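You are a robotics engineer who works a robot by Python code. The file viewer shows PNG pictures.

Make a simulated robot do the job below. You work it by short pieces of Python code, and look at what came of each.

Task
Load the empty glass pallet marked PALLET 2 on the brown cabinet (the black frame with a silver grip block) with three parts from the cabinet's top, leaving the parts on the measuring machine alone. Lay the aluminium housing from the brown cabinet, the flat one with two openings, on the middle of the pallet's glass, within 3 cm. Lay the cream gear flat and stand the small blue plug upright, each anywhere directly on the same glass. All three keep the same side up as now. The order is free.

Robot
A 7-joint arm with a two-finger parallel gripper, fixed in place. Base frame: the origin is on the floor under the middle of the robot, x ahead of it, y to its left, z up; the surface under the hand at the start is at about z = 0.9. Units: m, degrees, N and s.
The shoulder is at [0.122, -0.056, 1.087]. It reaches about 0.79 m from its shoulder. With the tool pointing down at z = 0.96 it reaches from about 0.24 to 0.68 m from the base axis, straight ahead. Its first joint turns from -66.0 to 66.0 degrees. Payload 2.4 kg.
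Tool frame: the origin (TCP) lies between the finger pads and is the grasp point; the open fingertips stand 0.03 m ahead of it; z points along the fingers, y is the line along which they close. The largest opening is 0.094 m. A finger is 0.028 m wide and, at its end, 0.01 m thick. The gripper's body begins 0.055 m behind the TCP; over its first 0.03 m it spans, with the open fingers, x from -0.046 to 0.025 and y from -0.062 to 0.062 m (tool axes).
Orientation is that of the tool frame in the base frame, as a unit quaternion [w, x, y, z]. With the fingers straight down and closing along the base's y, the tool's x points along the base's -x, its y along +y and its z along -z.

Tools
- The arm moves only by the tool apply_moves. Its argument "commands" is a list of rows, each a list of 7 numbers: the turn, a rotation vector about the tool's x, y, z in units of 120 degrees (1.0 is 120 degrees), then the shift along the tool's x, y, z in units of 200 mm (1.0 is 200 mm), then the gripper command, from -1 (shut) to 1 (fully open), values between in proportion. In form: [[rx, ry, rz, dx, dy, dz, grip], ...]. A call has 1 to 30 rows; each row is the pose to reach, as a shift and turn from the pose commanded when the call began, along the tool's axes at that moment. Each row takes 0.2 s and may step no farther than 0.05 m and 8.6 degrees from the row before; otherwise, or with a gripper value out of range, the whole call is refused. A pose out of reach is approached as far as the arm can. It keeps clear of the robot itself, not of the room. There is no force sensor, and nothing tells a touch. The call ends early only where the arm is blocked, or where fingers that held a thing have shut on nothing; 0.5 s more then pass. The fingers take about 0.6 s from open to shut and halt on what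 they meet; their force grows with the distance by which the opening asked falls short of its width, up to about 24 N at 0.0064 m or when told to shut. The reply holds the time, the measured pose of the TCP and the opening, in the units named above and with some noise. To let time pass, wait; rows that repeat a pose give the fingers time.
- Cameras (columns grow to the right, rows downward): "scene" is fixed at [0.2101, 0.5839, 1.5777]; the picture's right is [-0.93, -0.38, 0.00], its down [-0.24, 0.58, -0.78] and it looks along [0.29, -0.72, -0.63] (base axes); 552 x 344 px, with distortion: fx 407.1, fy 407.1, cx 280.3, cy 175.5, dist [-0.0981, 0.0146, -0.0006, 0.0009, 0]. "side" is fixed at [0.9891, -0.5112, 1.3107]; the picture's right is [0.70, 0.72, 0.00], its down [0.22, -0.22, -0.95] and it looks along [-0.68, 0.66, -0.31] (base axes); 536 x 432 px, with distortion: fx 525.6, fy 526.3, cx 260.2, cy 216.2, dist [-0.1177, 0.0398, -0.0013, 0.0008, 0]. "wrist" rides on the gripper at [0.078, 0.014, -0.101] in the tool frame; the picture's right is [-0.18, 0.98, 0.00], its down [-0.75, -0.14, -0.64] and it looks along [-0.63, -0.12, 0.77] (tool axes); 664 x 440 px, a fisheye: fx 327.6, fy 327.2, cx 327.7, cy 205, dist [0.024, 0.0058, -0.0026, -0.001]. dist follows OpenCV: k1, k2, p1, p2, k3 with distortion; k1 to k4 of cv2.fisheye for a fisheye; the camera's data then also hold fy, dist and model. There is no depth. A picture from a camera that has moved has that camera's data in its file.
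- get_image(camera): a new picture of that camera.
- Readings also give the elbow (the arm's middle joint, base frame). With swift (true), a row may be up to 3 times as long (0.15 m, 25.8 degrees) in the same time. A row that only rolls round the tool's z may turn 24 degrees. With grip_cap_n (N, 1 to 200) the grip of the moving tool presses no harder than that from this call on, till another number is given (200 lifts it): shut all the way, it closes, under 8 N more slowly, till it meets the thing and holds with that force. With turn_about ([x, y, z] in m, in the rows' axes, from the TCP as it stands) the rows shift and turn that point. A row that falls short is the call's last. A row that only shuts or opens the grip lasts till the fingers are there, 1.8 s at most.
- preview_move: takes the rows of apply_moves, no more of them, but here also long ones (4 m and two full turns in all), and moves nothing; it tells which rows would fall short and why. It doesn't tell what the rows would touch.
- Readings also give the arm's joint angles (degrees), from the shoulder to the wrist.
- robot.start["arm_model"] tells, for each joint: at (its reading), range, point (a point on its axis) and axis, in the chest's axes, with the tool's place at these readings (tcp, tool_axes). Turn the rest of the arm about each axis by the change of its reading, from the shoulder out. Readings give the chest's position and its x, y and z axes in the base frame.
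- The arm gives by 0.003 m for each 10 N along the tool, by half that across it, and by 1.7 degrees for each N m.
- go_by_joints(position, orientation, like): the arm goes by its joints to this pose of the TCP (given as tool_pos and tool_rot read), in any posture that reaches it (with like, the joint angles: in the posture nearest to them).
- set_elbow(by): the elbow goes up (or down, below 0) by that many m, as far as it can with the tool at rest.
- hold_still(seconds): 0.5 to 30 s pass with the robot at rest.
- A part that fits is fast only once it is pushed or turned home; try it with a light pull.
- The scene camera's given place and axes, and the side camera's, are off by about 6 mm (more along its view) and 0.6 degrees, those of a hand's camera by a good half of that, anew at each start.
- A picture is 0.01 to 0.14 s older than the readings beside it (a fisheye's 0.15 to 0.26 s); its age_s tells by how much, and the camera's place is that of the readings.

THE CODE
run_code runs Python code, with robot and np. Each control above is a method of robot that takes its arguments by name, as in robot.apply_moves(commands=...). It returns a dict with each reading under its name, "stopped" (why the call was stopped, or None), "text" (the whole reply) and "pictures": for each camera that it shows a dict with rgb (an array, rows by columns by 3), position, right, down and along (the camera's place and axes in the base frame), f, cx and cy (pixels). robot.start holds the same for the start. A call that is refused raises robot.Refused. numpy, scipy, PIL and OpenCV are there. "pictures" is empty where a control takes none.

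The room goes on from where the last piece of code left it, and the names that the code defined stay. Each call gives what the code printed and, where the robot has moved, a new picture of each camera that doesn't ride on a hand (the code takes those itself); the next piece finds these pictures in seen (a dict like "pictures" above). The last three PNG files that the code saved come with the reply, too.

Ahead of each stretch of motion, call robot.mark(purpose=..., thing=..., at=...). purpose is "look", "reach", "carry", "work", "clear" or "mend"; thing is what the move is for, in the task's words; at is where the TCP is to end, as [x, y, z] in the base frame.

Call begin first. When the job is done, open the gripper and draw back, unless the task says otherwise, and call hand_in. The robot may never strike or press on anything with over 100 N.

Request:
begin()

```text
The code runs in /workdir/runs/start0.
time: 0.0
tool_pos: [0.3766, 0.0718, 1.2131]
tool_rot: [0.001, 0.0, 1.0, 0.0]
grip_width: 0.094
joint angles: [24.5, -51.1, -2.4, 97.9, 0.0, 84.4, 26.6]
elbow: [0.1363, -0.0487, 1.412]
chest position: [-0.0, 0.0005, 1.1205]
chest axes: [[1.0, 0.0, 0.0], [0.0, 1.0, 0.0], [0.0, 0.0, 1.0]]
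at 0 s; pictures: scene, side
```

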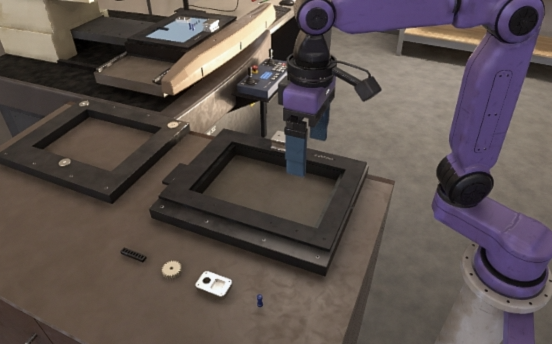

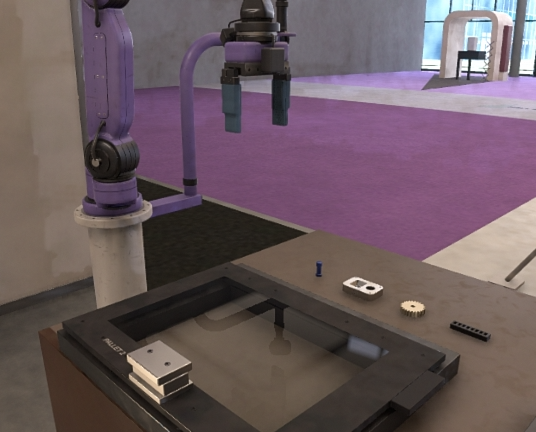

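```python
import numpy as np, cv2
from PIL import Image
print(robot.start.keys())
for k,v in robot.start.items():
    if k not in('pictures',): print(k, v)
P={}
for c in ['scene','side','wrist']:
    r=robot.get_image(camera=c)
    P[c]=r['pictures'][c]
    print(c,{k:v for k,v in P[c].items() if k!='rgb'})
    im=Image.fromarray(P[c]['rgb'])
    im.resize((im.width*2,im.height*2),Image.LANCZOS).save(c+'.png')
```

```text
dict_keys(['stopped', 'text', 'time', 'tool_pos', 'tool_rot', 'grip_width', 'joint angles', 'elbow', 'chest position', 'chest axes', 'pictures', 'arm_model'])
stopped None
text time: 0.0
tool_pos: [0.3766, 0.0718, 1.2131]
tool_rot: [0.001, 0.0, 1.0, 0.0]
grip_width: 0.094
joint angles: [24.5, -51.1, -2.4, 97.9, 0.0, 84.4, 26.6]
elbow: [0.1363, -0.0487, 1.412]
chest position: [-0.0, 0.0005, 1.1205]
chest axes: [[1.0, 0.0, 0.0], [0.0, 1.0, 0.0], [0.0, 0.0, 1.0]]
time 0.0
tool_pos [0.3766, 0.0718, 1.2131]
tool_rot [0.001, 0.0, 1.0, 0.0]
grip_width 0.094
joint angles [24.5, -51.1, -2.4, 97.9, 0.0, 84.4, 26.6]
elbow [0.1363, -0.0487, 1.412]
chest position [-0.0, 0.0005, 1.1205]
chest axes [[1.0, 0.0, 0.0], [0.0, 1.0, 0.0], [0.0, 0.0, 1.0]]
arm_model {'at': [24.52, -51.11, -2.4, 97.94, 0.01, 84.45, 26.59], 'range': [[-64.0, 64.0], [-129.0, 129.0], [-84.0, 118.0], [2.0, 147.0], [-164.0, 164.0], [-115.0, 115.0], [-172.0, 172.0]], 'point': [[0.0, 0.0, -0.113], [0.1219, -0.0556, -0.033], [0.1219, -0.0556, 0.0], [0.1347, -0.0492, 0.2921], [0.2135, -0.0098, 0.3101], [0.3762, 0.0716, 0.2925], [0.3762, 0.0717, 0.2295]], 'axis': [[0.0, 0.0, -1.0], [0.0, 0.0, -1.0], [-0.4475, 0.8943, 0.0], [-0.4475, 0.8943, 0.0], [0.8901, 0.4455, -0.0965], [-0.4475, 0.8943, 0.0001], [0.0002, 0.0002, -1.0]], 'slides': [False, False, False, False, False, False, False], 'tcp': [0.3763, 0.0717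, 0.0945], 'tool_axes': [[-1.0, 0.0, -0.0002], [0.0, 1.0, 0.0002], [0.0002, 0.0002, -1.0]]}
scene {'position': array([0.2101, 0.5839, 1.5777]), 'right': array([-0.926 , -0.3776,  0.    ]), 'down': array([-0.2377,  0.5828, -0.7771]), 'along': array([ 0.2934, -0.7196, -0.6294]), 'f': 407.1, 'cx': 280.3, 'cy': 175.5, 'fy': 407.1, 'dist': array([-0.0981,  0.0146, -0.0006,  0.0009,  0.    ]), 'model': 'radial', 'age_s': 0.029}
side {'position': array([ 0.9891, -0.5112,  1.3107]), 'right': array([0.6967, 0.7174, 0.    ]), 'down': array([ 0.2223, -0.2159, -0.9508]), 'along': array([-0.682 ,  0.6624, -0.3098]), 'f': 525.6, 'cx': 260.2, 'cy': 216.2, 'fy': 526.3, 'dist': array([-0.1177,  0.0398, -0.0013,  0.0008,  0.    ]), 'model': 'radial', 'age_s': 0.038}
wrist {'position': array([0.2979, 0.0874, 1.3155]), 'right': array([ 1.842e-01,  9.829e-01, -2.000e-04]), 'down': array([ 0.7533, -0.1411,  0.6424]), 'along': array([ 0.6314, -0.1184, -0.7664]), 'f': 327.6, 'cx': 327.7, 'cy': 205.0, 'fy': 327.2, 'dist': array([ 0.024 ,  0.0058, -0.0026, -0.001 ]), 'model': 'fisheye', 'age_s': 0.215}
at 0 s; pictures: scene.png, side.png, wrist.png
```

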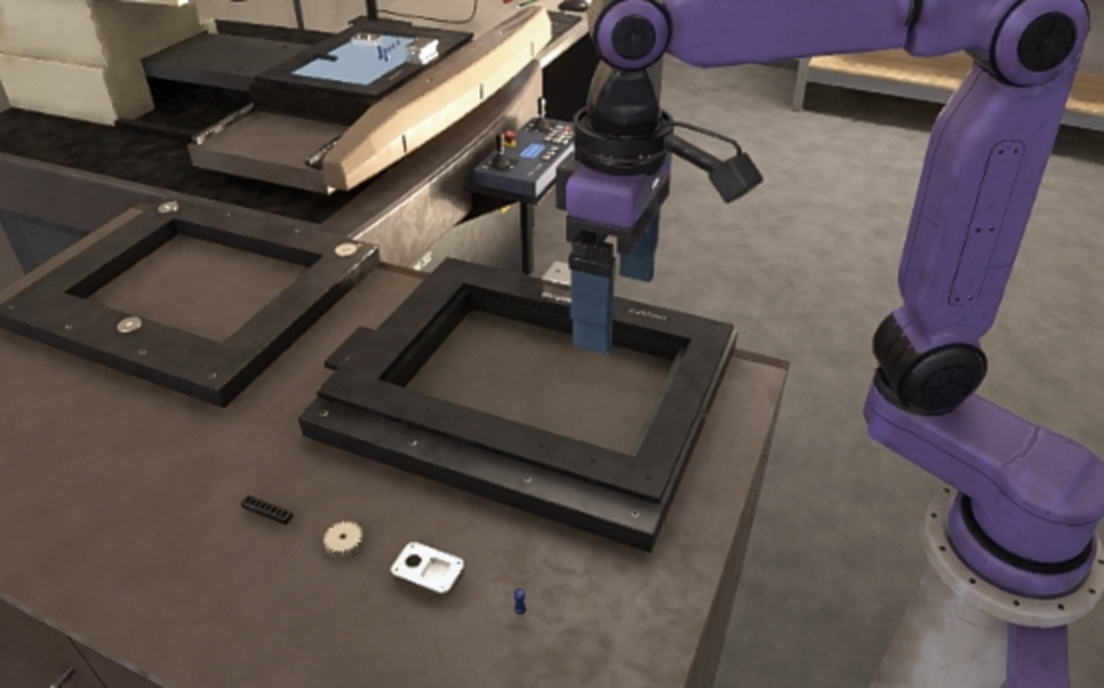

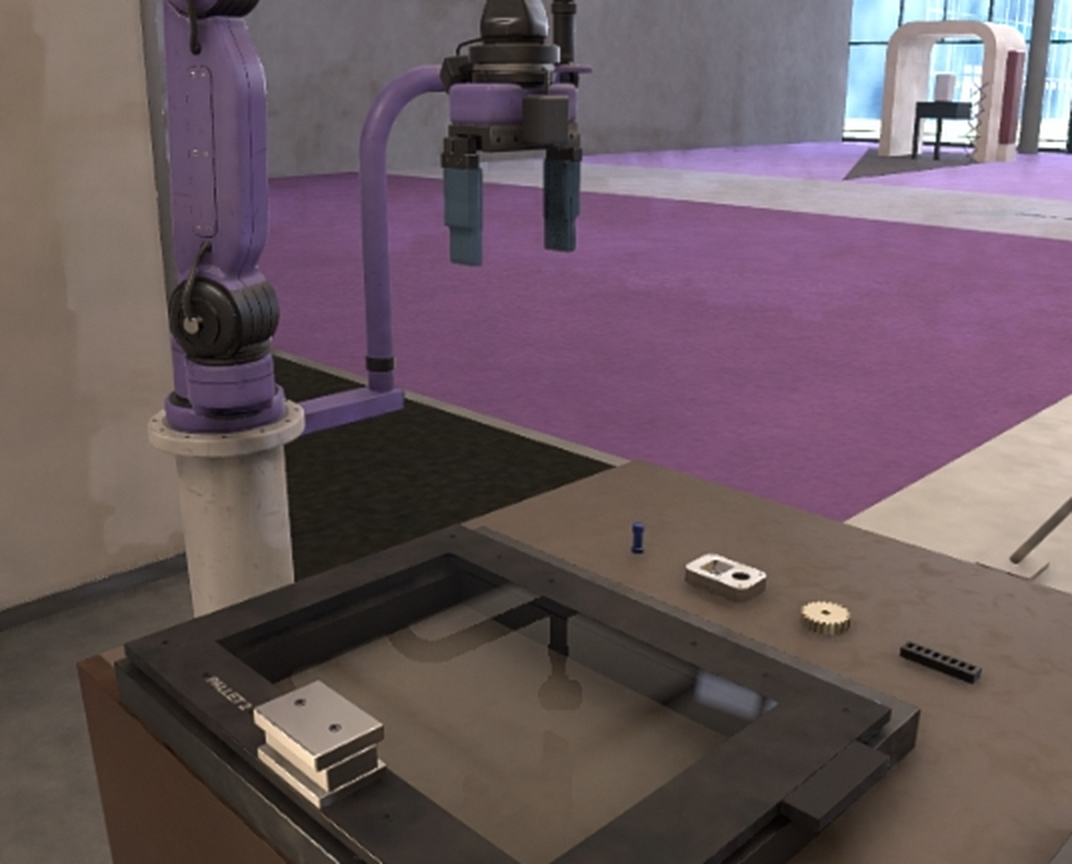

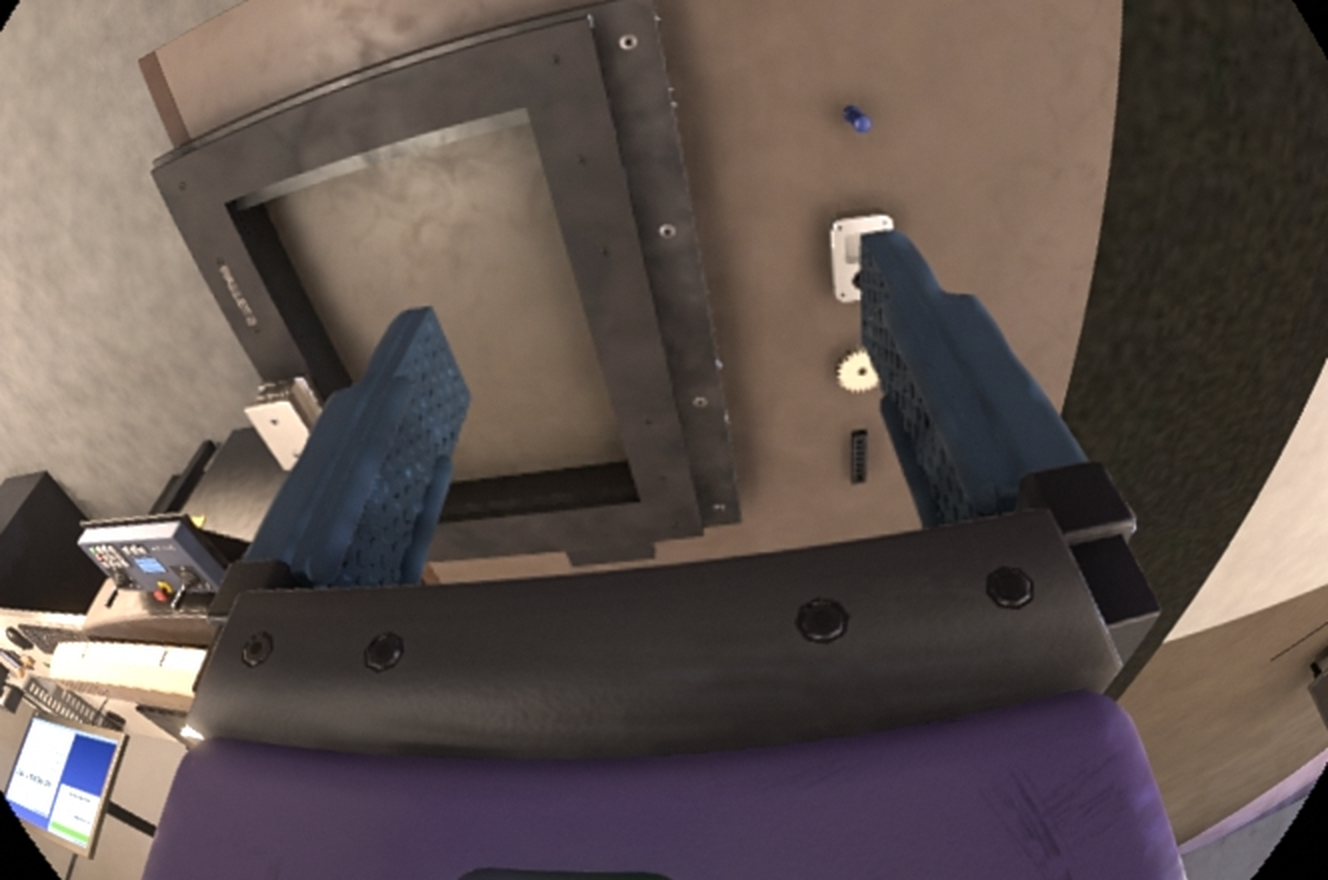

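```python
def K(p): return np.array([[p['f'],0,p['cx']],[0,p['fy'],p['cy']],[0,0,1.]])
def Rm(p): return np.array([p['right'],p['down'],p['along']],float)
def ray(p,uv):
    pt=np.array([[uv]],float)
    if p['model']=='fisheye': n=cv2.fisheye.undistortPoints(pt,K(p),np.array(p['dist'],float))[0,0]
    else: n=cv2.undistortPointsIter(pt,K(p),np.array(p['dist'],float),None,None,(3,100,1e-10))[0,0]
    d=Rm(p).T@np.array([n[0],n[1],1]); return np.array(p['position'],float),d/np.linalg.norm(d)
def proj(p,X):
    X=np.atleast_2d(np.array(X,float)); c=(X-p['position'])@Rm(p).T
    if p['model']=='fisheye': return cv2.fisheye.projectPoints(c[None],np.zeros(3),np.zeros(3),K(p),np.array(p['dist'],float))[0][0]
    return cv2.projectPoints(c,np.zeros(3),np.zeros(3),K(p),np.array(p['dist'],float))[0][:,0]
def onz(p,uv,z):
    o,d=ray(p,uv); return o+d*(z-o[2])/d[2]
def tri(obs):
    A=np.zeros((3,3));b=np.zeros(3);rs=[ray(p,uv) for p,uv in obs]
    for o,d in rs:
        M=np.eye(3)-np.outer(d,d);A+=M;b+=M@o
    X=np.linalg.solve(A,b)
    return X,[float(np.linalg.norm(np.cross(X-o,d))) for o,d in rs]
def crop(p,x0,y0,x1,y1,s,name,grid=10,pts=None,gain=1.0):
    rgb=p['rgb'] if isinstance(p,dict) else p
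    im=cv2.resize(np.ascontiguousarray(rgb[y0:y1,x0:x1]),None,fx=s,fy=s,interpolation=cv2.INTER_CUBIC)
    if gain!=1: im=np.clip(255*(np.clip(im,0,255)/255.)**(1/gain),0,255)
    im=np.ascontiguousarray(np.clip(im,0,255).astype(np.uint8))
    if grid:
        for x in range((x0//grid+1)*grid,x1,grid):
            X=int((x-x0+.5)*s); cv2.line(im,(X,0),(X,8),(255,255,0),1); cv2.putText(im,str(x),(X-12,20),0,.35,(255,255,0),1)
            for y in range((y0//grid+1)*grid,y1,grid):
                cv2.circle(im,(X,int((y-y0+.5)*s)),1,(0,255,255),-1)
        for y in range((y0//grid+1)*grid,y1,grid):
            Y=int((y-y0+.5)*s); cv2.line(im,(0,Y),(8,Y),(255,255,0),1); cv2.putText(im,str(y),(10,Y+4),0,.35,(255,255,0),1)
    if pts is not None:
        for u,v in pts: cv2.circle(im,(int((u-x0+.5)*s),int((v-y0+.5)*s)),2,(255,0,0),-1)
    if name: Image.fromarray(im).save(name)
    return im
def avg(c,n=8):
    ps=[robot.get_image(camera=c)['pictures'][c] for i in range(n)]
    p=dict(ps[-1]); p['rgb']=np.mean([q['rgb'].astype(np.float32) for q in ps],0)
    for k in ['position','right','down','along']: p[k]=np.mean([q[k] for q in ps],0)
    return p
A0={c:avg(c) for c in ['scene','side','wrist']}
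crop(A0['scene'],135,115,395,290,5,'a.png',20,gain=1.5)
crop(A0['side'],40,245,480,432,3,'b.png',20,gain=1.5)
crop(A0['wrist'],60,0,460,300,3,'c.png',20,gain=1.3)
```

```text
at 0 s; pictures: a.png, b.png, c.png
```

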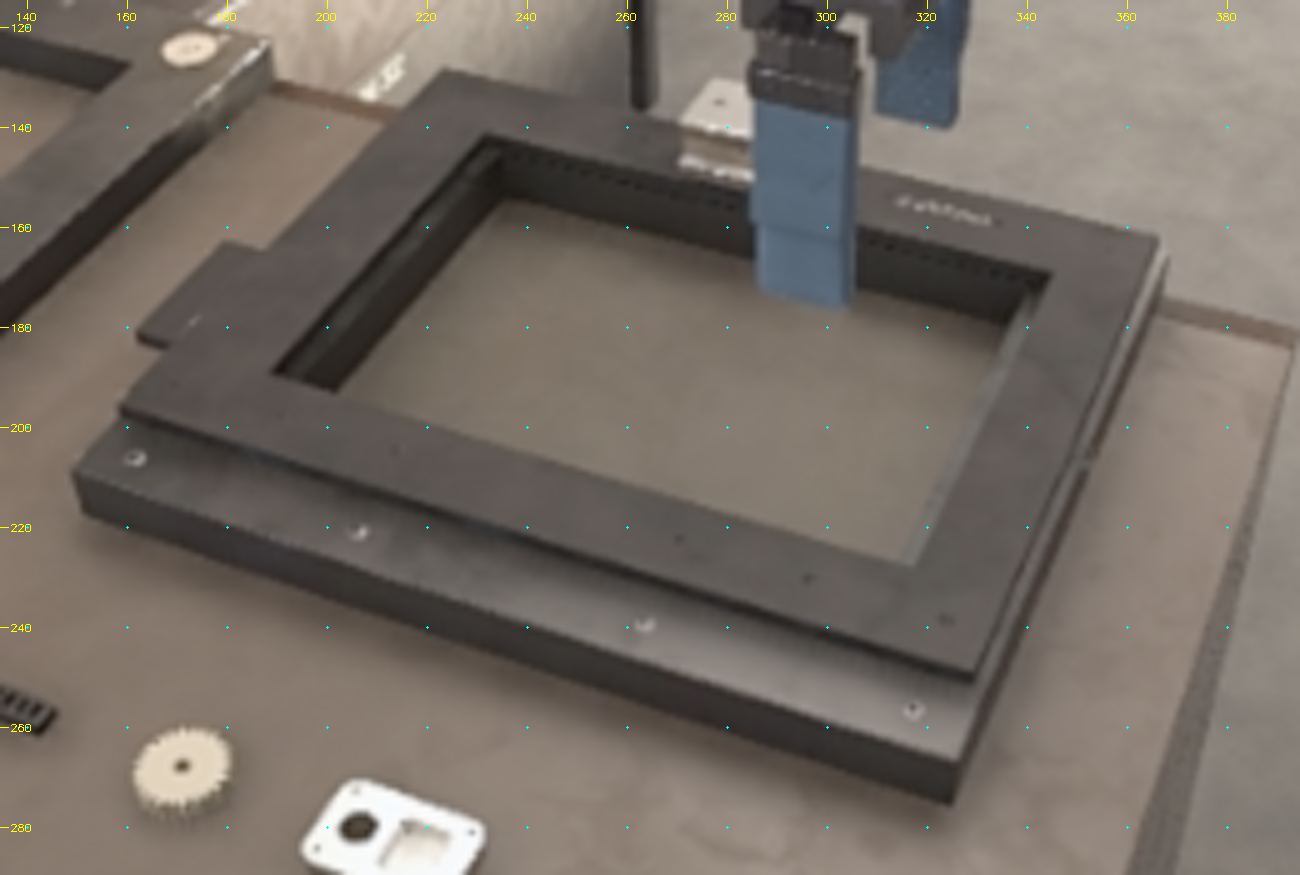

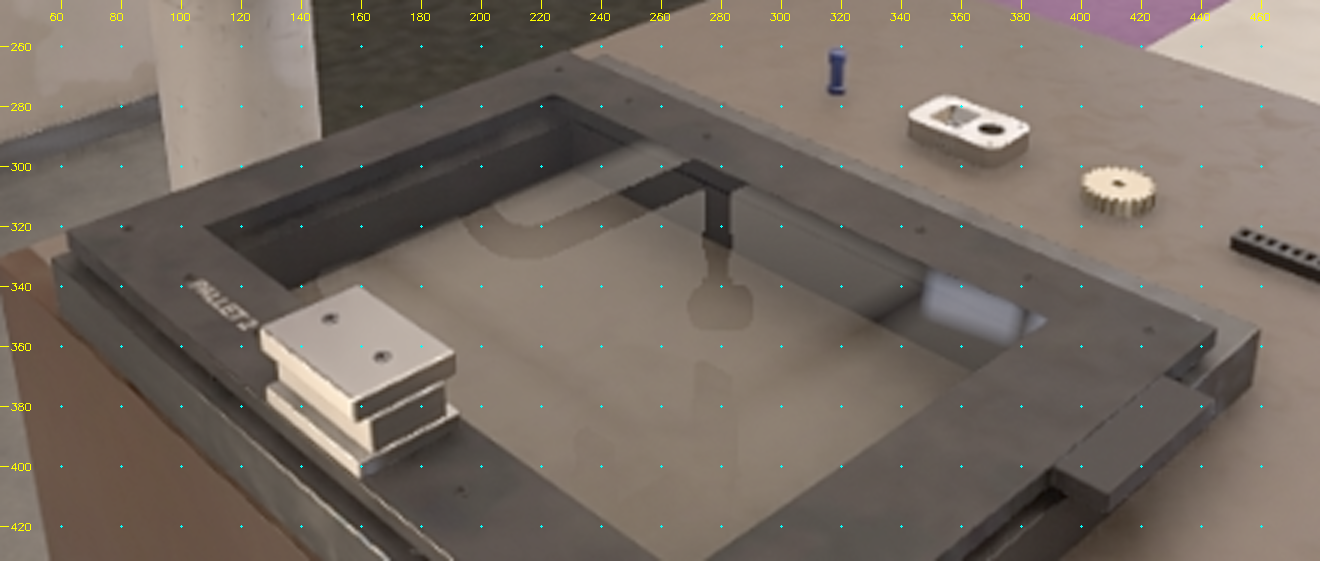

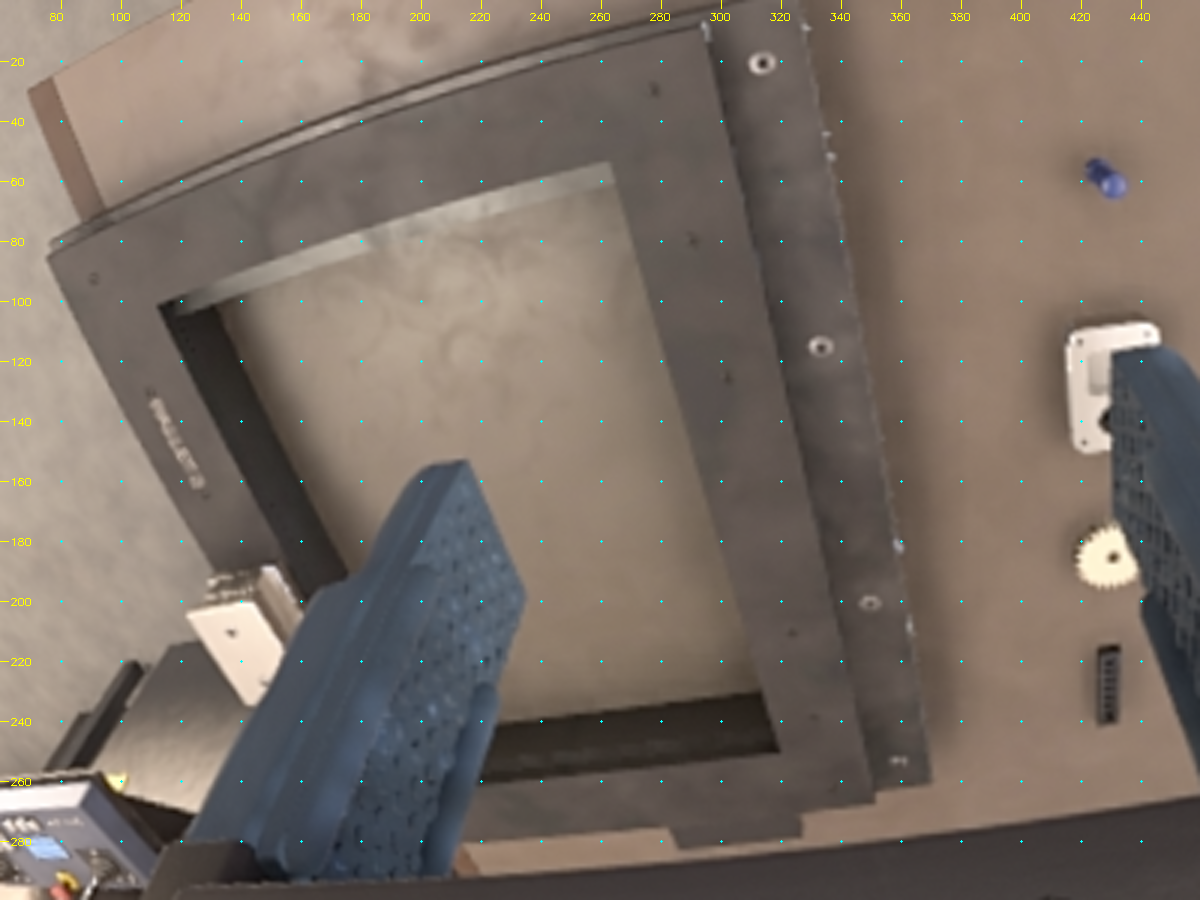

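```python
def cv(x0,y0,s): return lambda X,Y:(x0+X/s-.5,y0+Y/s-.5)
a=cv(135,115,5);b=cv(40,245,3);c=cv(60,0,3)
pts={
'in--':dict(scene=a(1053,273),side=b(204,227),wrist=c(158,305)),
'in-+':dict(scene=a(916,567),side=b(555,94),wrist=c(610,162)),
'in++':dict(scene=a(271,374),side=b(1047,321),wrist=c(780,752)),
'out--':dict(scene=a(1158,236),side=b(68,232),wrist=c(48,259)),
'out-+':dict(scene=a(973,673),wrist=c(703,24)),
'out++':dict(scene=a(120,405),side=b(1216,327),wrist=c(875,803)),
's1':dict(scene=a(913,709),wrist=c(762,62)),
's2':dict(scene=a(644,624),wrist=c(821,346)),
's3':dict(scene=a(358,531),wrist=c(870,602)),
's4':dict(scene=a(135,458),wrist=c(898,761)),
'h1':dict(scene=a(946,620),side=b(559,69),wrist=c(655,89)),
'h2':dict(scene=a(808,578),side=b(629,101),wrist=c(693,240)),
'h3':dict(scene=a(680,539),side=b(706,136),wrist=c(728,378)),
'h4':dict(scene=a(395,450),side=b(920,230),wrist=c(792,632)),
'h7':dict(side=b(127,228),wrist=c(94,278)),
'gear':dict(scene=a(182,765),side=b(1118,183),wrist=c(1113,556)),
'hole':dict(scene=a(358,827),side=b(991,129)),
'g1':dict(side=b(330,318),wrist=c(231,632)),
'g2':dict(scene=a(720,102),side=b(382,356)),
}
for k,o in pts.items():
    X,e=tri([(A0[cc],uv) for cc,uv in o.items()]); print(k,X.round(4),np.round(e,4))
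crop(A0['scene'],150,250,275,315,10,'a.png',10)
crop(A0['side'],305,250,435,325,10,'b.png',10)
crop(A0['wrist'],390,40,470,210,6,'c.png',10)
```

```text
in-- [ 0.3679 -0.2168  0.9474] [0.0066 0.0064 0.0026]
in-+ [3.686e-01 7.000e-04 9.468e-01] [0.0062 0.0058 0.0016]
in++ [ 0.6913 -0.0026  0.9481] [0.0069 0.0043 0.0031]
out-- [ 0.3264 -0.2666  0.9469] [0.0075 0.0069 0.0031]
out-+ [0.3251 0.0454 0.9481] [0.0016 0.0016]
out++ [0.7456 0.0429 0.9481] [0.0064 0.0038 0.0033]
s1 [0.3445 0.0622 0.9359] [0.0019 0.0019]
s2 [0.4629 0.0631 0.9394] [0.0022 0.0022]
s3 [0.5994 0.0635 0.9427] [0.0019 0.0019]
s4 [0.717  0.063  0.9438] [0.0017 0.0017]
h1 [0.3461 0.0242 0.9471] [0.0045 0.0048 0.0011]
h2 [0.407  0.0235 0.9473] [0.0042 0.004  0.0006]
h3 [0.4671 0.0228 0.9474] [0.0051 0.0038 0.0016]
h4 [0.6077 0.0214 0.9484] [0.0048 0.0033 0.0017]
h7 [ 0.3483 -0.2438  0.9471] [0.0033 0.0033]
gear [0.6171 0.1894 0.9137] [0.0042 0.003  0.0021]
hole [0.5334 0.1888 0.9166] [0.0036 0.0036]
g1 [ 0.5302 -0.2456  0.983 ] [0.0031 0.0031]
g2 [ 0.5594 -0.2454  0.9826] [0.0064 0.0064]
at 0 s; pictures: a.png, b.png, c.png
```

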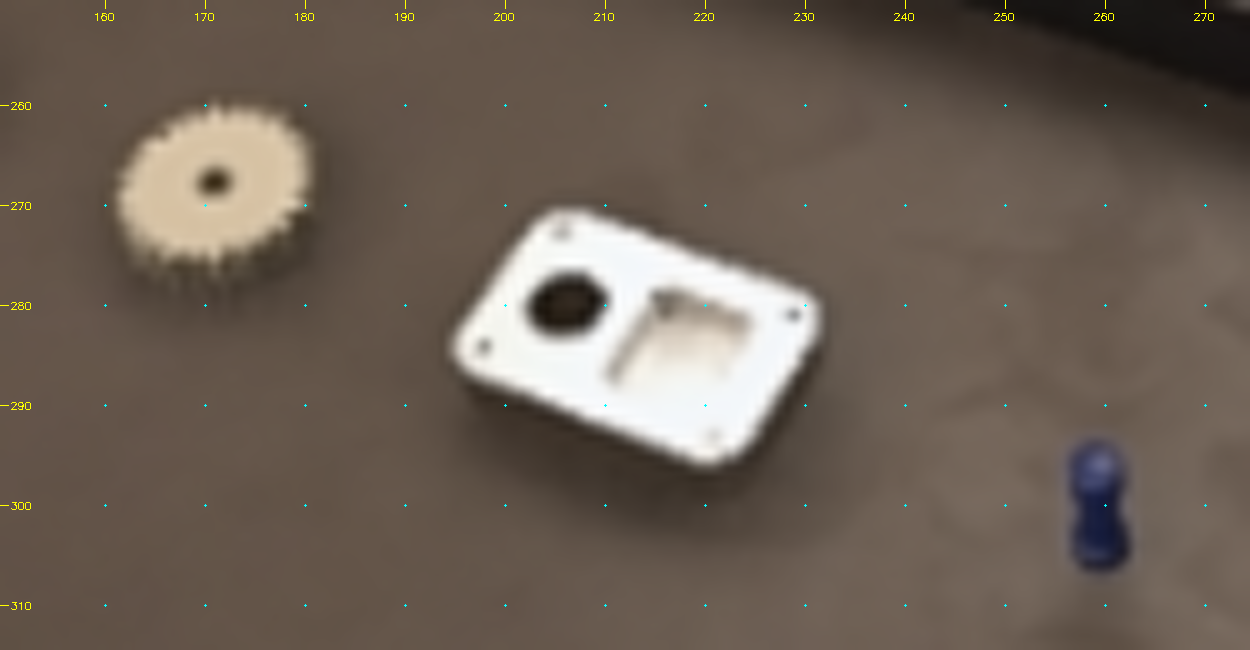

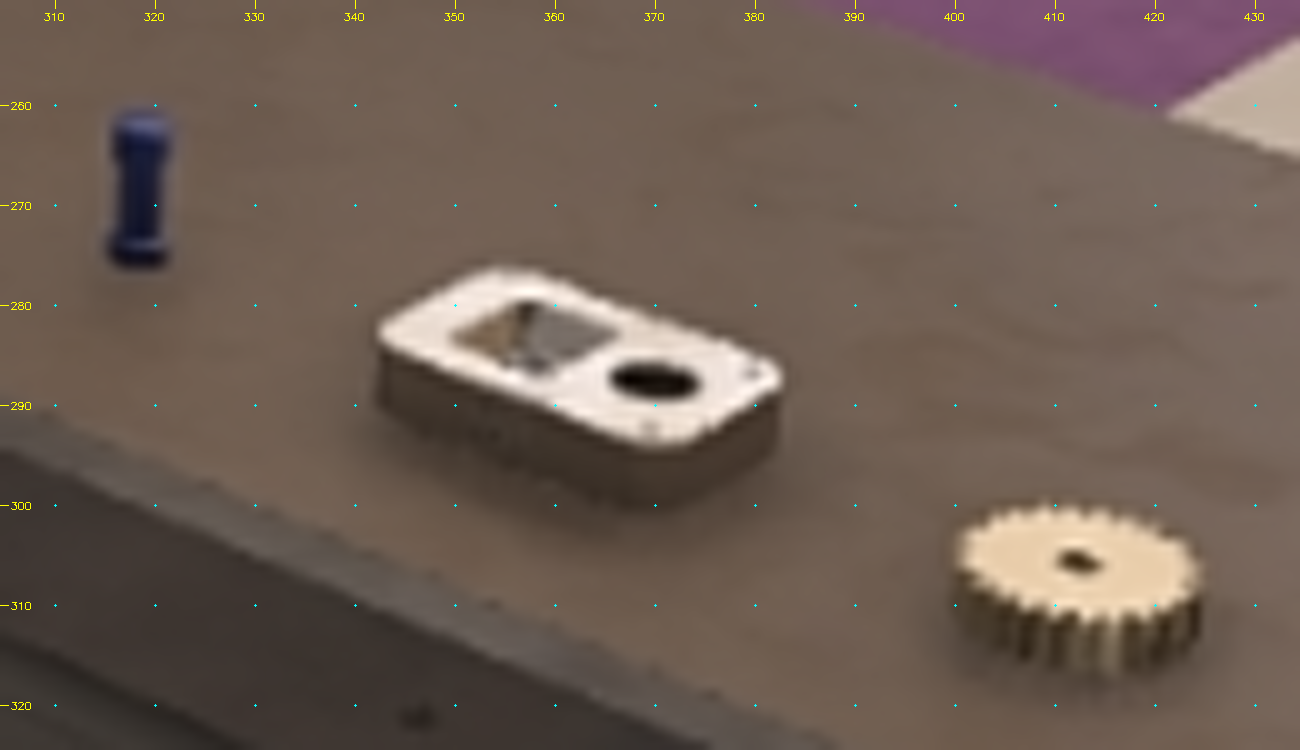

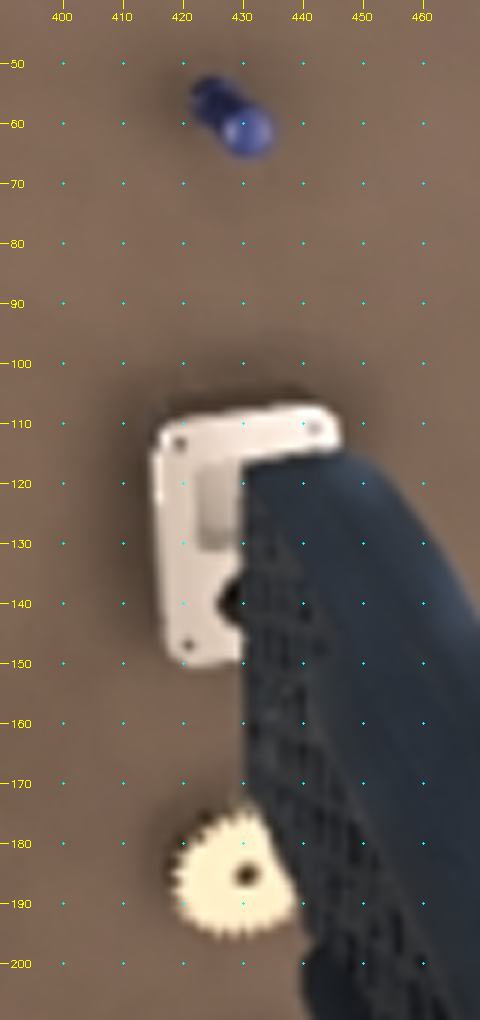

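```python
a=cv(150,250,10);b=cv(305,250,10);c=cv(390,40,6)
pts.update({
'H+-':dict(scene=a(563,231),side=b(650,429),wrist=c(188,645)),
'H--':dict(scene=a(793,314),wrist=c(180,443)),
'H-+':dict(scene=a(713,435),wrist=c(314,428)),
'H++':dict(scene=a(484,346),side=b(751,372)),
'hole':dict(scene=a(567,304),side=b(654,381)),
'gear':dict(scene=a(214,181),side=b(1078,561),wrist=c(246,874)),
'plugtop':dict(scene=a(1099,463),side=b(141,120),wrist=c(249,133)),
})
r=robot.get_image(camera='wrist'); print(r['text'])
T=np.array([0.3765,0.0718,1.2140])
ft=[T+[sx*0.014,sy*w,-0.03] for sx in(-1,1) for sy in (-1,1) for w in(0.047,0.057)]
crop(A0['scene'],270,100,345,190,10,'a.png',10,pts=proj(A0['scene'],ft),gain=1.5)
crop(A0['side'],210,60,305,145,10,'b.png',10,pts=proj(A0['side'],ft),gain=1.5)
crop(A0['wrist'],150,90,520,260,3,'c.png',20,pts=proj(A0['wrist'],ft),gain=1.5)
```

```text
taken
at 0 s; pictures: a.png, b.png, c.png
```

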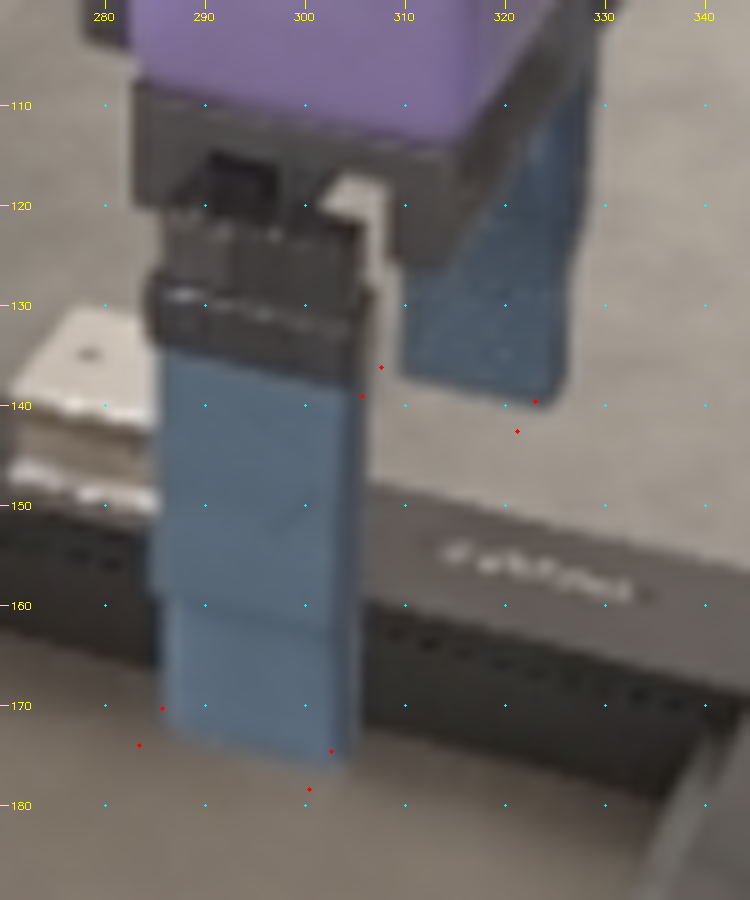

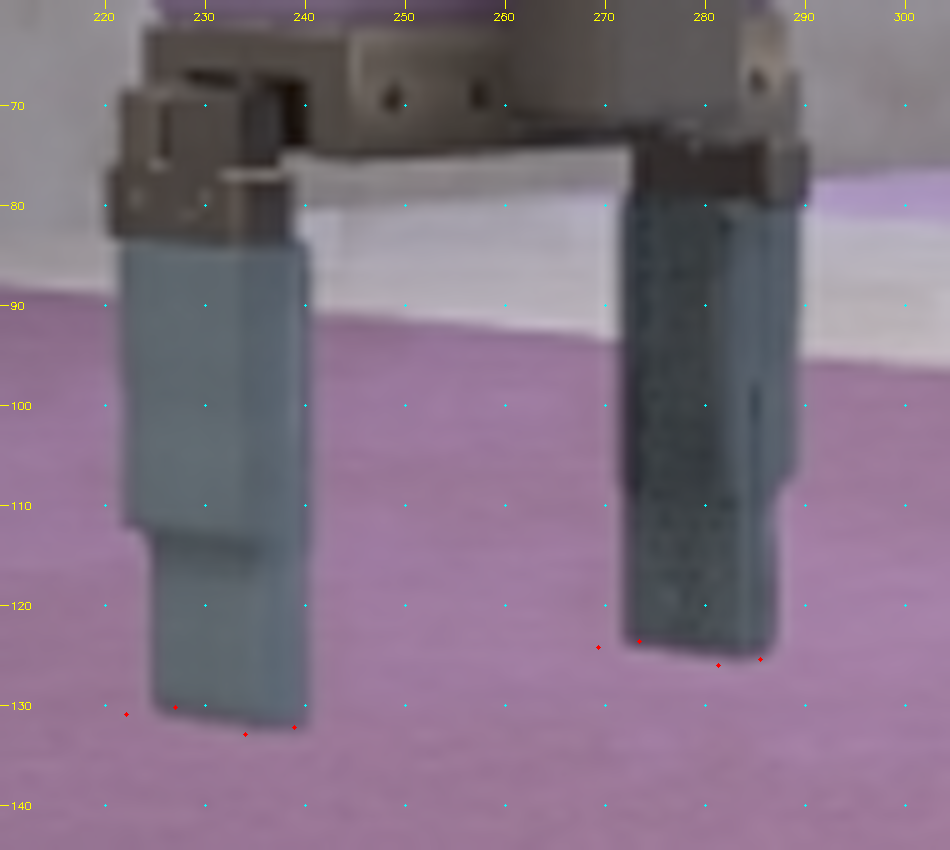

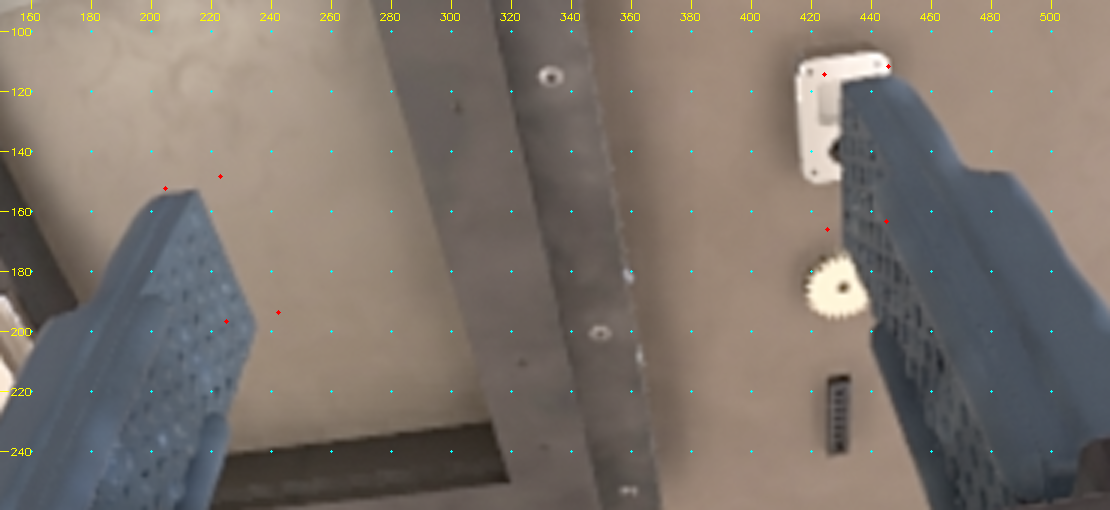

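```python
from scipy.optimize import least_squares
from scipy.spatial.transform import Rotation as Ro
def q2R(q): return Ro.from_quat([q[1],q[2],q[3],q[0]]).as_matrix()
R0=q2R([0.0,0,1,0])
views={'scene':dict(p=A0['scene'],cam='scene'),'side':dict(p=A0['side'],cam='side'),'wrist':dict(p=A0['wrist'],cam='wrist')}
def corr(p,x):
    q=dict(p); R=Rm(p); q['position']=np.array(p['position'])+R.T@x[:3]
    R2=Ro.from_rotvec(x[3:6]).as_matrix().T@R
    q['right'],q['down'],q['along']=R2; return q
a=cv(270,100,10);b=cv(210,60,10);c=cv(150,90,3)
# finger obs: (view, toolpos, toolR, (sx, sy, outer), uv)   tool axes
fobs=[('scene',T,R0,(-1,-1,0),a(399,377)),('scene',T,R0,(1,-1,0),a(550,410)),
('scene',T,R0,(-1,1,1),a(165,733)),('scene',T,R0,(1,1,1),a(335,777)),
('side',T,R0,(1,-1,1),b(150,713)),('side',T,R0,(-1,-1,0),b(311,728)),
('side',T,R0,(1,1,0),b(622,646)),('side',T,R0,(-1,1,1),b(778,654)),
('wrist',T,R0,(1,-1,0),c(197,189)),('wrist',T,R0,(-1,-1,0),c(256,326)),
('wrist',T,R0,(1,1,0),c(841,83)),('wrist',T,R0,(-1,1,0),c(843,243))]
planes=[['in--','in-+','in++','out--','out-+','out++','h1','h2','h3','h4','h7'],['s1','s2','s3','s4'],['H+-','H--','H-+','H++','hole'],['g1','g2']]
cams=['scene','side','wrist']
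def BA(verbose=True):
    global CX,XP,FG
    names=list(pts)
    X0=np.array([tri([(views[v]['p'],uv) for v,uv in pts[n].items()])[0] for n in names])
    def un(x):
        C={cc:x[6*i:6*i+6] for i,cc in enumerate(cams)}
        return C,x[18:22],dict(zip(names,x[22:].reshape(-1,3)))
    def f(x):
        C,g,X=un(x); V={v:corr(d['p'],C[d['cam']]) for v,d in views.items()}
        r=[]
        for v in V:
            ns=[n for n in names if v in pts[n]]
            if ns: r+=list(((proj(V[v],[X[n] for n in ns])-np.array([pts[n][v] for n in ns]))/0.5).ravel())
        for v,t,R,(sx,sy,o),uv in fobs:
            Y=t+R@np.array([sx*(0.014+g[0]),sy*(0.047+g[1]+o*(0.01+g[3])),0.03+g[2]])
            r+=list((proj(V[v],Y)[0]-uv)/(1.2 if views[v]['cam']=='wrist' else .7))
        for cc in cams:
            s=0.55 if cc=='wrist' else 1
            r+=list(C[cc][:3]/(np.array([.004,.004,.007])*s))+list(C[cc][3:]/np.radians(.45*s))
        r+=list(g/np.array([.0007,.0015,.0015,.001]))
        for pl in planes:
            z=np.array([X[n][2] for n in pl if n in X]); r+=list((z-z.mean())/0.0004)
        return np.array(r)
    s=least_squares(f,np.r_[np.zeros(22),X0.ravel()],x_scale=0.001,loss='soft_l1',f_scale=2)
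    CX,FG,XP=un(s.x)
    cov=np.linalg.inv(s.jac.T@s.jac); sd=un(np.sqrt(np.diag(cov)))[2]
    if verbose:
        print('cost',s.cost,len(s.fun),'max',np.abs(s.fun).max()); 
        for cc in cams: print(cc,(CX[cc][:3]*1000).round(1),np.degrees(CX[cc][3:]).round(2))
        print('fg',FG.round(4))
        for n in names: print(n,XP[n].round(4),(sd[n]*1000).round(1))
np.set_printoptions(suppress=True)
BA()
def CV(v): return corr(views[v]['p'],CX[views[v]['cam']])
```

```text
cost 13.908642542896644 188 max 1.5232087734233346
scene [2.6 0.4 1.8] [-0.15 -0.6  -0.29]
side [-2.  -2.1 -5. ] [-0.17 -0.09  0.12]
wrist [ 1.2 -1.9  5.1] [ 0.09 -0.17 -0.08]
fg [-0.0002  0.0013 -0.0008 -0.0006]
in-- [ 0.3706 -0.218   0.9447] [1.2 2.1 2.3]
in-+ [0.3704 0.0003 0.9447] [0.9 0.9 2.3]
in++ [ 0.6928 -0.001   0.9447] [2.3 1.4 2.3]
out-- [ 0.3297 -0.268   0.9446] [1.3 2.5 2.3]
out-+ [0.3279 0.0457 0.9447] [1.  0.8 2.3]
out++ [0.7472 0.0448 0.9446] [2.6 1.5 2.3]
s1 [0.3476 0.0621 0.9307] [0.9 0.9 2.6]
s2 [0.4679 0.0623 0.9307] [1.2 1.  2.6]
s3 [0.6079 0.062  0.9307] [2.  1.2 2.6]
s4 [0.7286 0.0614 0.9307] [2.9 1.5 2.6]
h1 [0.3474 0.0235 0.9448] [0.9 0.9 2.3]
h2 [0.4079 0.0233 0.9448] [0.9 0.9 2.3]
h3 [0.4682 0.023  0.9448] [1.1 1.  2.3]
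h4 [0.6083 0.0225 0.9449] [1.8 1.2 2.3]
h7 [ 0.3471 -0.2459  0.9448] [1.3 2.3 2.3]
gear [0.618  0.1904 0.9101] [1.9 1.5 2.5]
hole [0.5338 0.1905 0.9139] [1.6 1.6 2.5]
g1 [ 0.5282 -0.2463  0.9808] [1.7 2.4 2.1]
g2 [ 0.5635 -0.2464  0.9808] [1.9 2.4 2.2]
H+- [0.5439 0.175  0.9139] [1.5 1.3 2.5]
H-- [0.4913 0.175  0.9139] [1.3 1.3 2.5]
H-+ [0.4917 0.2062 0.9139] [1.3 1.4 2.5]
H++ [0.5437 0.2056 0.9139] [1.6 1.6 2.5]
plugtop [0.4172 0.1905 0.9275] [1.  1.3 2.5]
at 0 s; pictures: none, as the robot has not moved
```

```python
S=CV('side');Sc=CV('scene');W=CV('wrist')
L=[[x,-0.0003,z] for x in np.linspace(.3705,.6928,14) for z in (0.9447,0.9307,0.90)]
crop(A0['side'],190,265,400,375,6,'a.png',0,gain=1.8)
crop(A0['side'],190,265,400,375,6,'b.png',0,gain=1.8,pts=proj(S,L))
crop(A0['scene'],180,130,350,235,8,'c.png',0,gain=2.2)
b=cv(305,250,10);a=cv(150,250,10)
print('in+-',onz(Sc,cv(135,115,5)(484,135),.9447))
for nm,uv,z in [('gearL',b(953,552),.910),('gearR',b(1203,572),.910),('gearbot',b(1100,673),.900),('geartopfront',b(1100,618),.910),('plugbotfront',b(138,268),.9),('plugL',b(107,252),.902),('plugR',b(170,252),.902),('hbot',b(655,512),.9),('htop',b(655,448),.9139)]:
    print(nm,onz(S,uv,z).round(4))
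for nm,uv in [('-y',a(690,245)),('+y',a(585,423)),('+x',a(497,272)),('-x',a(786,392))]: print(nm,onz(Sc,uv,.9139).round(4))
a=cv(135,115,5)
print('base corner top',onz(Sc,a(960,763),.9307),'bottom',onz(Sc,a(952,806),.90))
```

```text
in+- [ 0.69227985 -0.21694115  0.9447    ]
gearL [0.6013 0.179  0.91  ]
gearR [0.6345 0.2016 0.91  ]
gearbot [0.6311 0.1768 0.9   ]
geartopfront [0.6304 0.176  0.91  ]
plugbotfront [0.4212 0.1868 0.9   ]
plugL [0.4153 0.1848 0.902 ]
plugR [0.4236 0.1932 0.902 ]
hbot [0.5473 0.1731 0.9   ]
htop [0.5487 0.1694 0.9139]
-y [0.5185 0.1681 0.9139]
+y [0.5164 0.2133 0.9139]
+x [0.5507 0.1892 0.9139]
-x [0.4841 0.1916 0.9139]
base corner top [0.3218515  0.08093512 0.9307    ] bottom [0.32348127 0.07923493 0.9       ]
at 0 s; pictures: a.png, b.png, c.png
```

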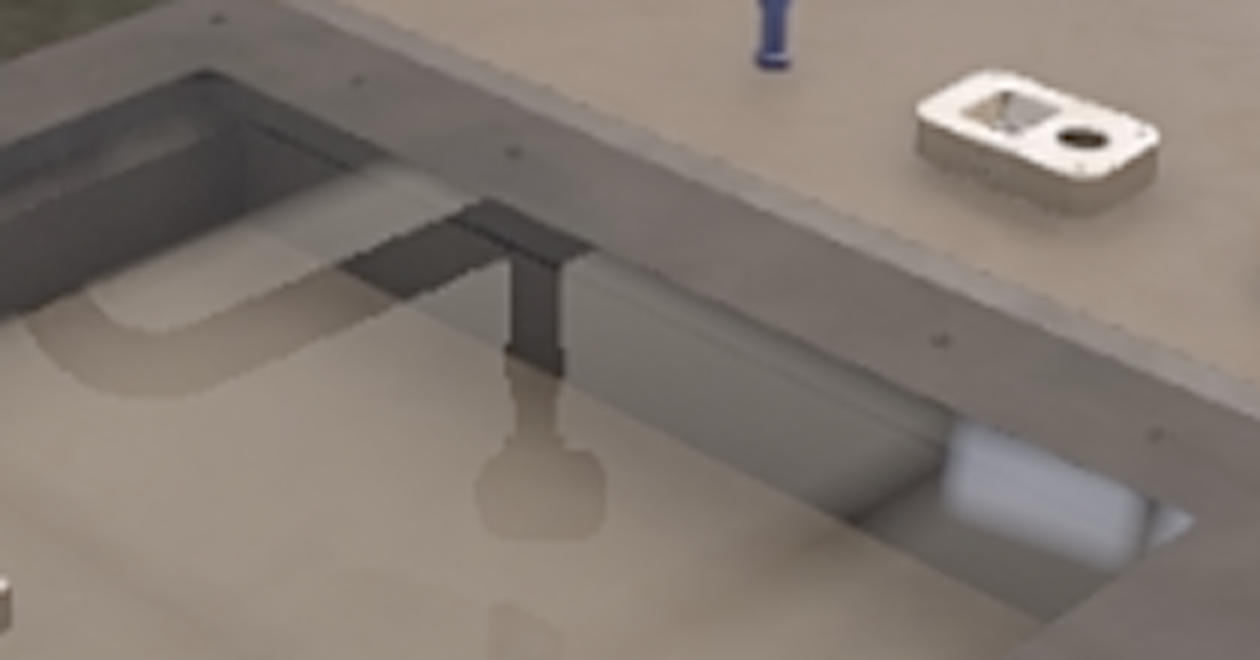

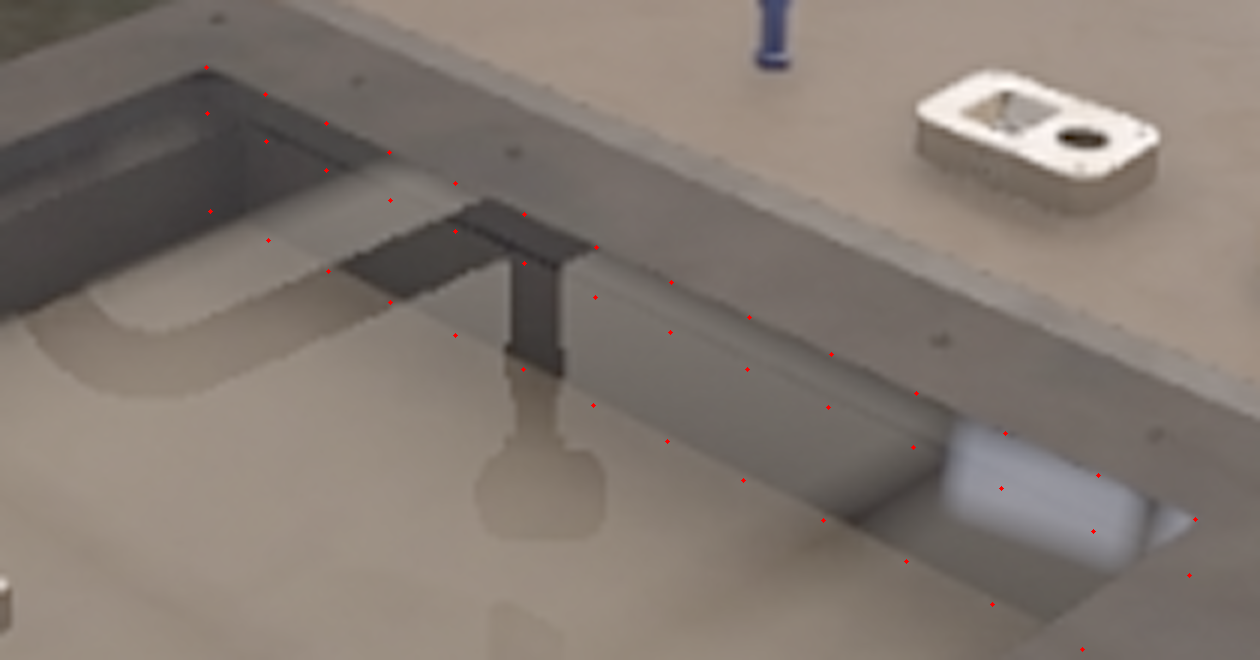

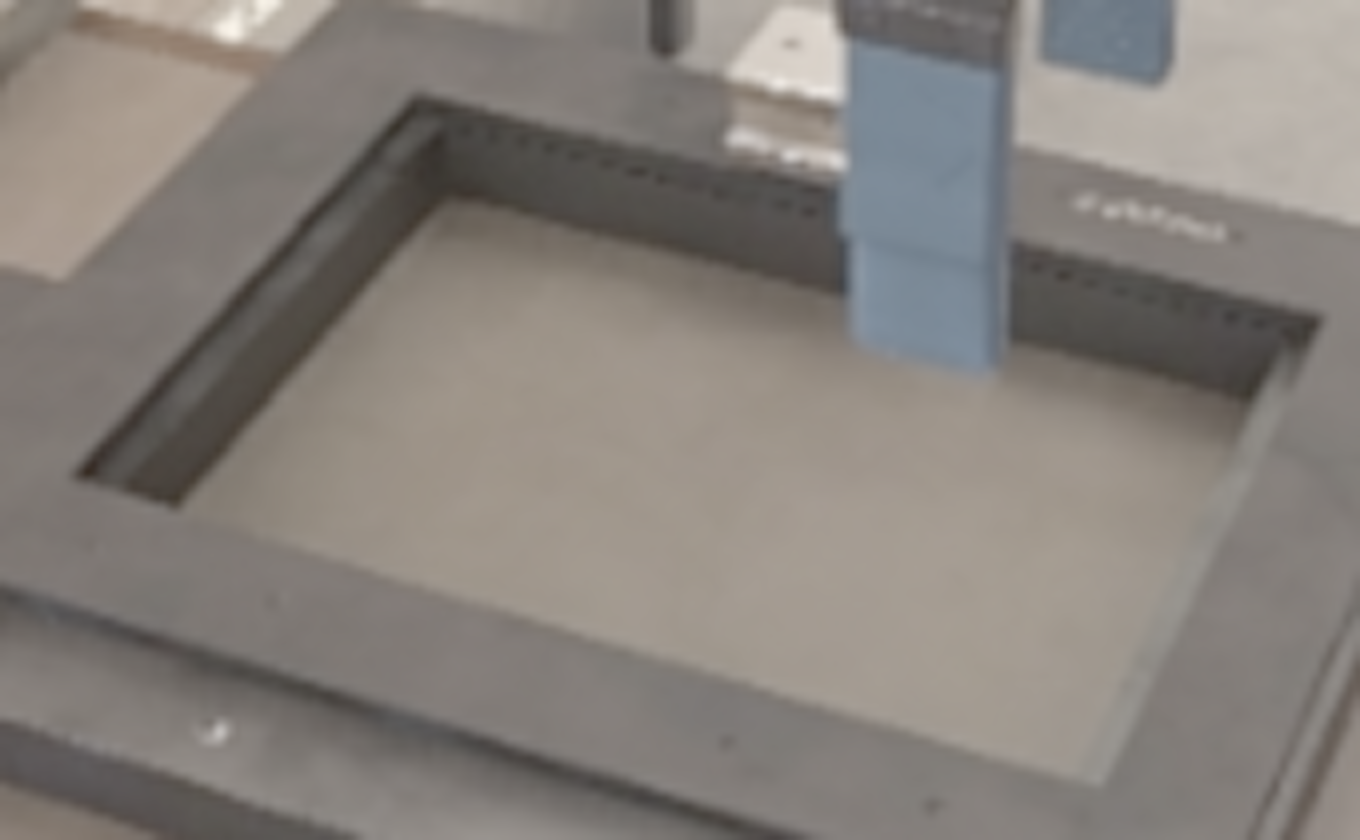

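```python
big=avg('side',24)
def tips(T,R=R0,w=0.047):
    return np.array([T+R@np.array([sx*(0.014+FG[0]),sy*(w+FG[1]+o*(0.01+FG[3])),0.03+FG[2]]) for sx in(-1,1) for sy in(-1,1) for o in(0,1)])
m=tips(T); m[:,2]=2*0.9447-m[:,2]
g=big['rgb'].mean(2); g=g-cv2.GaussianBlur(g,(0,0),12); g=np.clip(128+g*25,0,255)
crop(np.dstack([g]*3).astype(np.float32),215,350,305,420,12,'a.png',10,pts=proj(S,m))
m2=m.copy(); m2[:,2]-=0.002; print(proj(S,m2)-proj(S,m))
```

```text
[[ 0.01580643  0.88865711]
 [ 0.01894806  0.89207387]
 [-0.01188239  0.85392239]
 [-0.01418404  0.85057269]
 [ 0.02308002  0.87809463]
 [ 0.02619165  0.88146362]
 [-0.00449889  0.8439047 ]
 [-0.0068058   0.84061234]]
at 0 s; pictures: a.png
```

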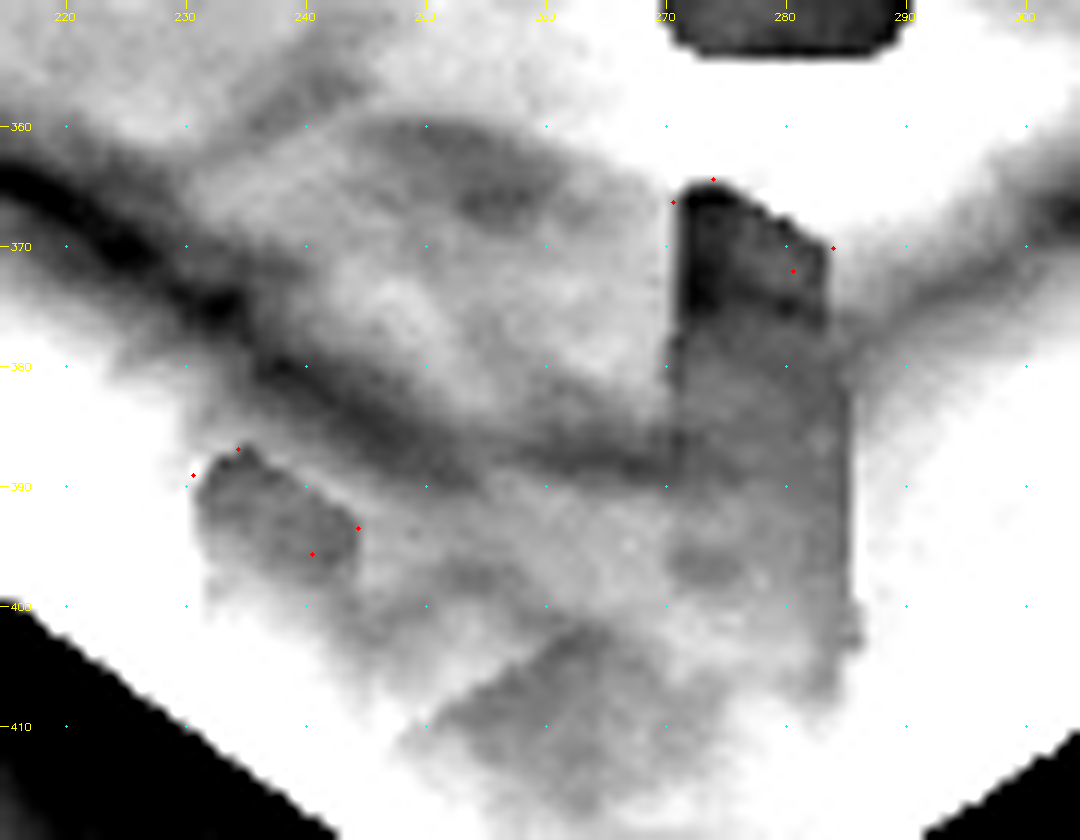

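```python
r=robot.get_image(camera='wrist'); print({k:v for k,v in r.items() if k!='pictures'})
print(A0['wrist']['position'])
cmd=np.array([0.3765,0.0718,1.2140]); gcur=1.0
def gv(w): return float(np.clip(w/0.047-1,-1,1))
def rows(ps,gs): return [[0,0,0]+list(map(float,R0.T@(np.array(p)-cmd)/0.2))+[float(g)] for p,g in zip(ps,gs)]
tg=[(.5177,.1905,.985),(.5177,.1905,.932),(.5177,.1905,1.03),(.5315,-.109,1.03),(.5315,-.109,.977),(.618,.19,1.03),(.618,.19,.931),(.618,.19,1.03),(.615,-.08,1.03),(.615,-.08,.977),(.4175,.19,1.03),(.4175,.19,.932),(.43,-.08,1.03),(.43,-.08,.977)]
print(robot.preview_move(commands=rows(tg,[1]*len(tg)))['text'])
```

```text
{'stopped': None, 'text': 'taken', 'taken': ''}
[0.2979 0.0874 1.3155]
every row is in reach
at 0 s; pictures: scene, side
```

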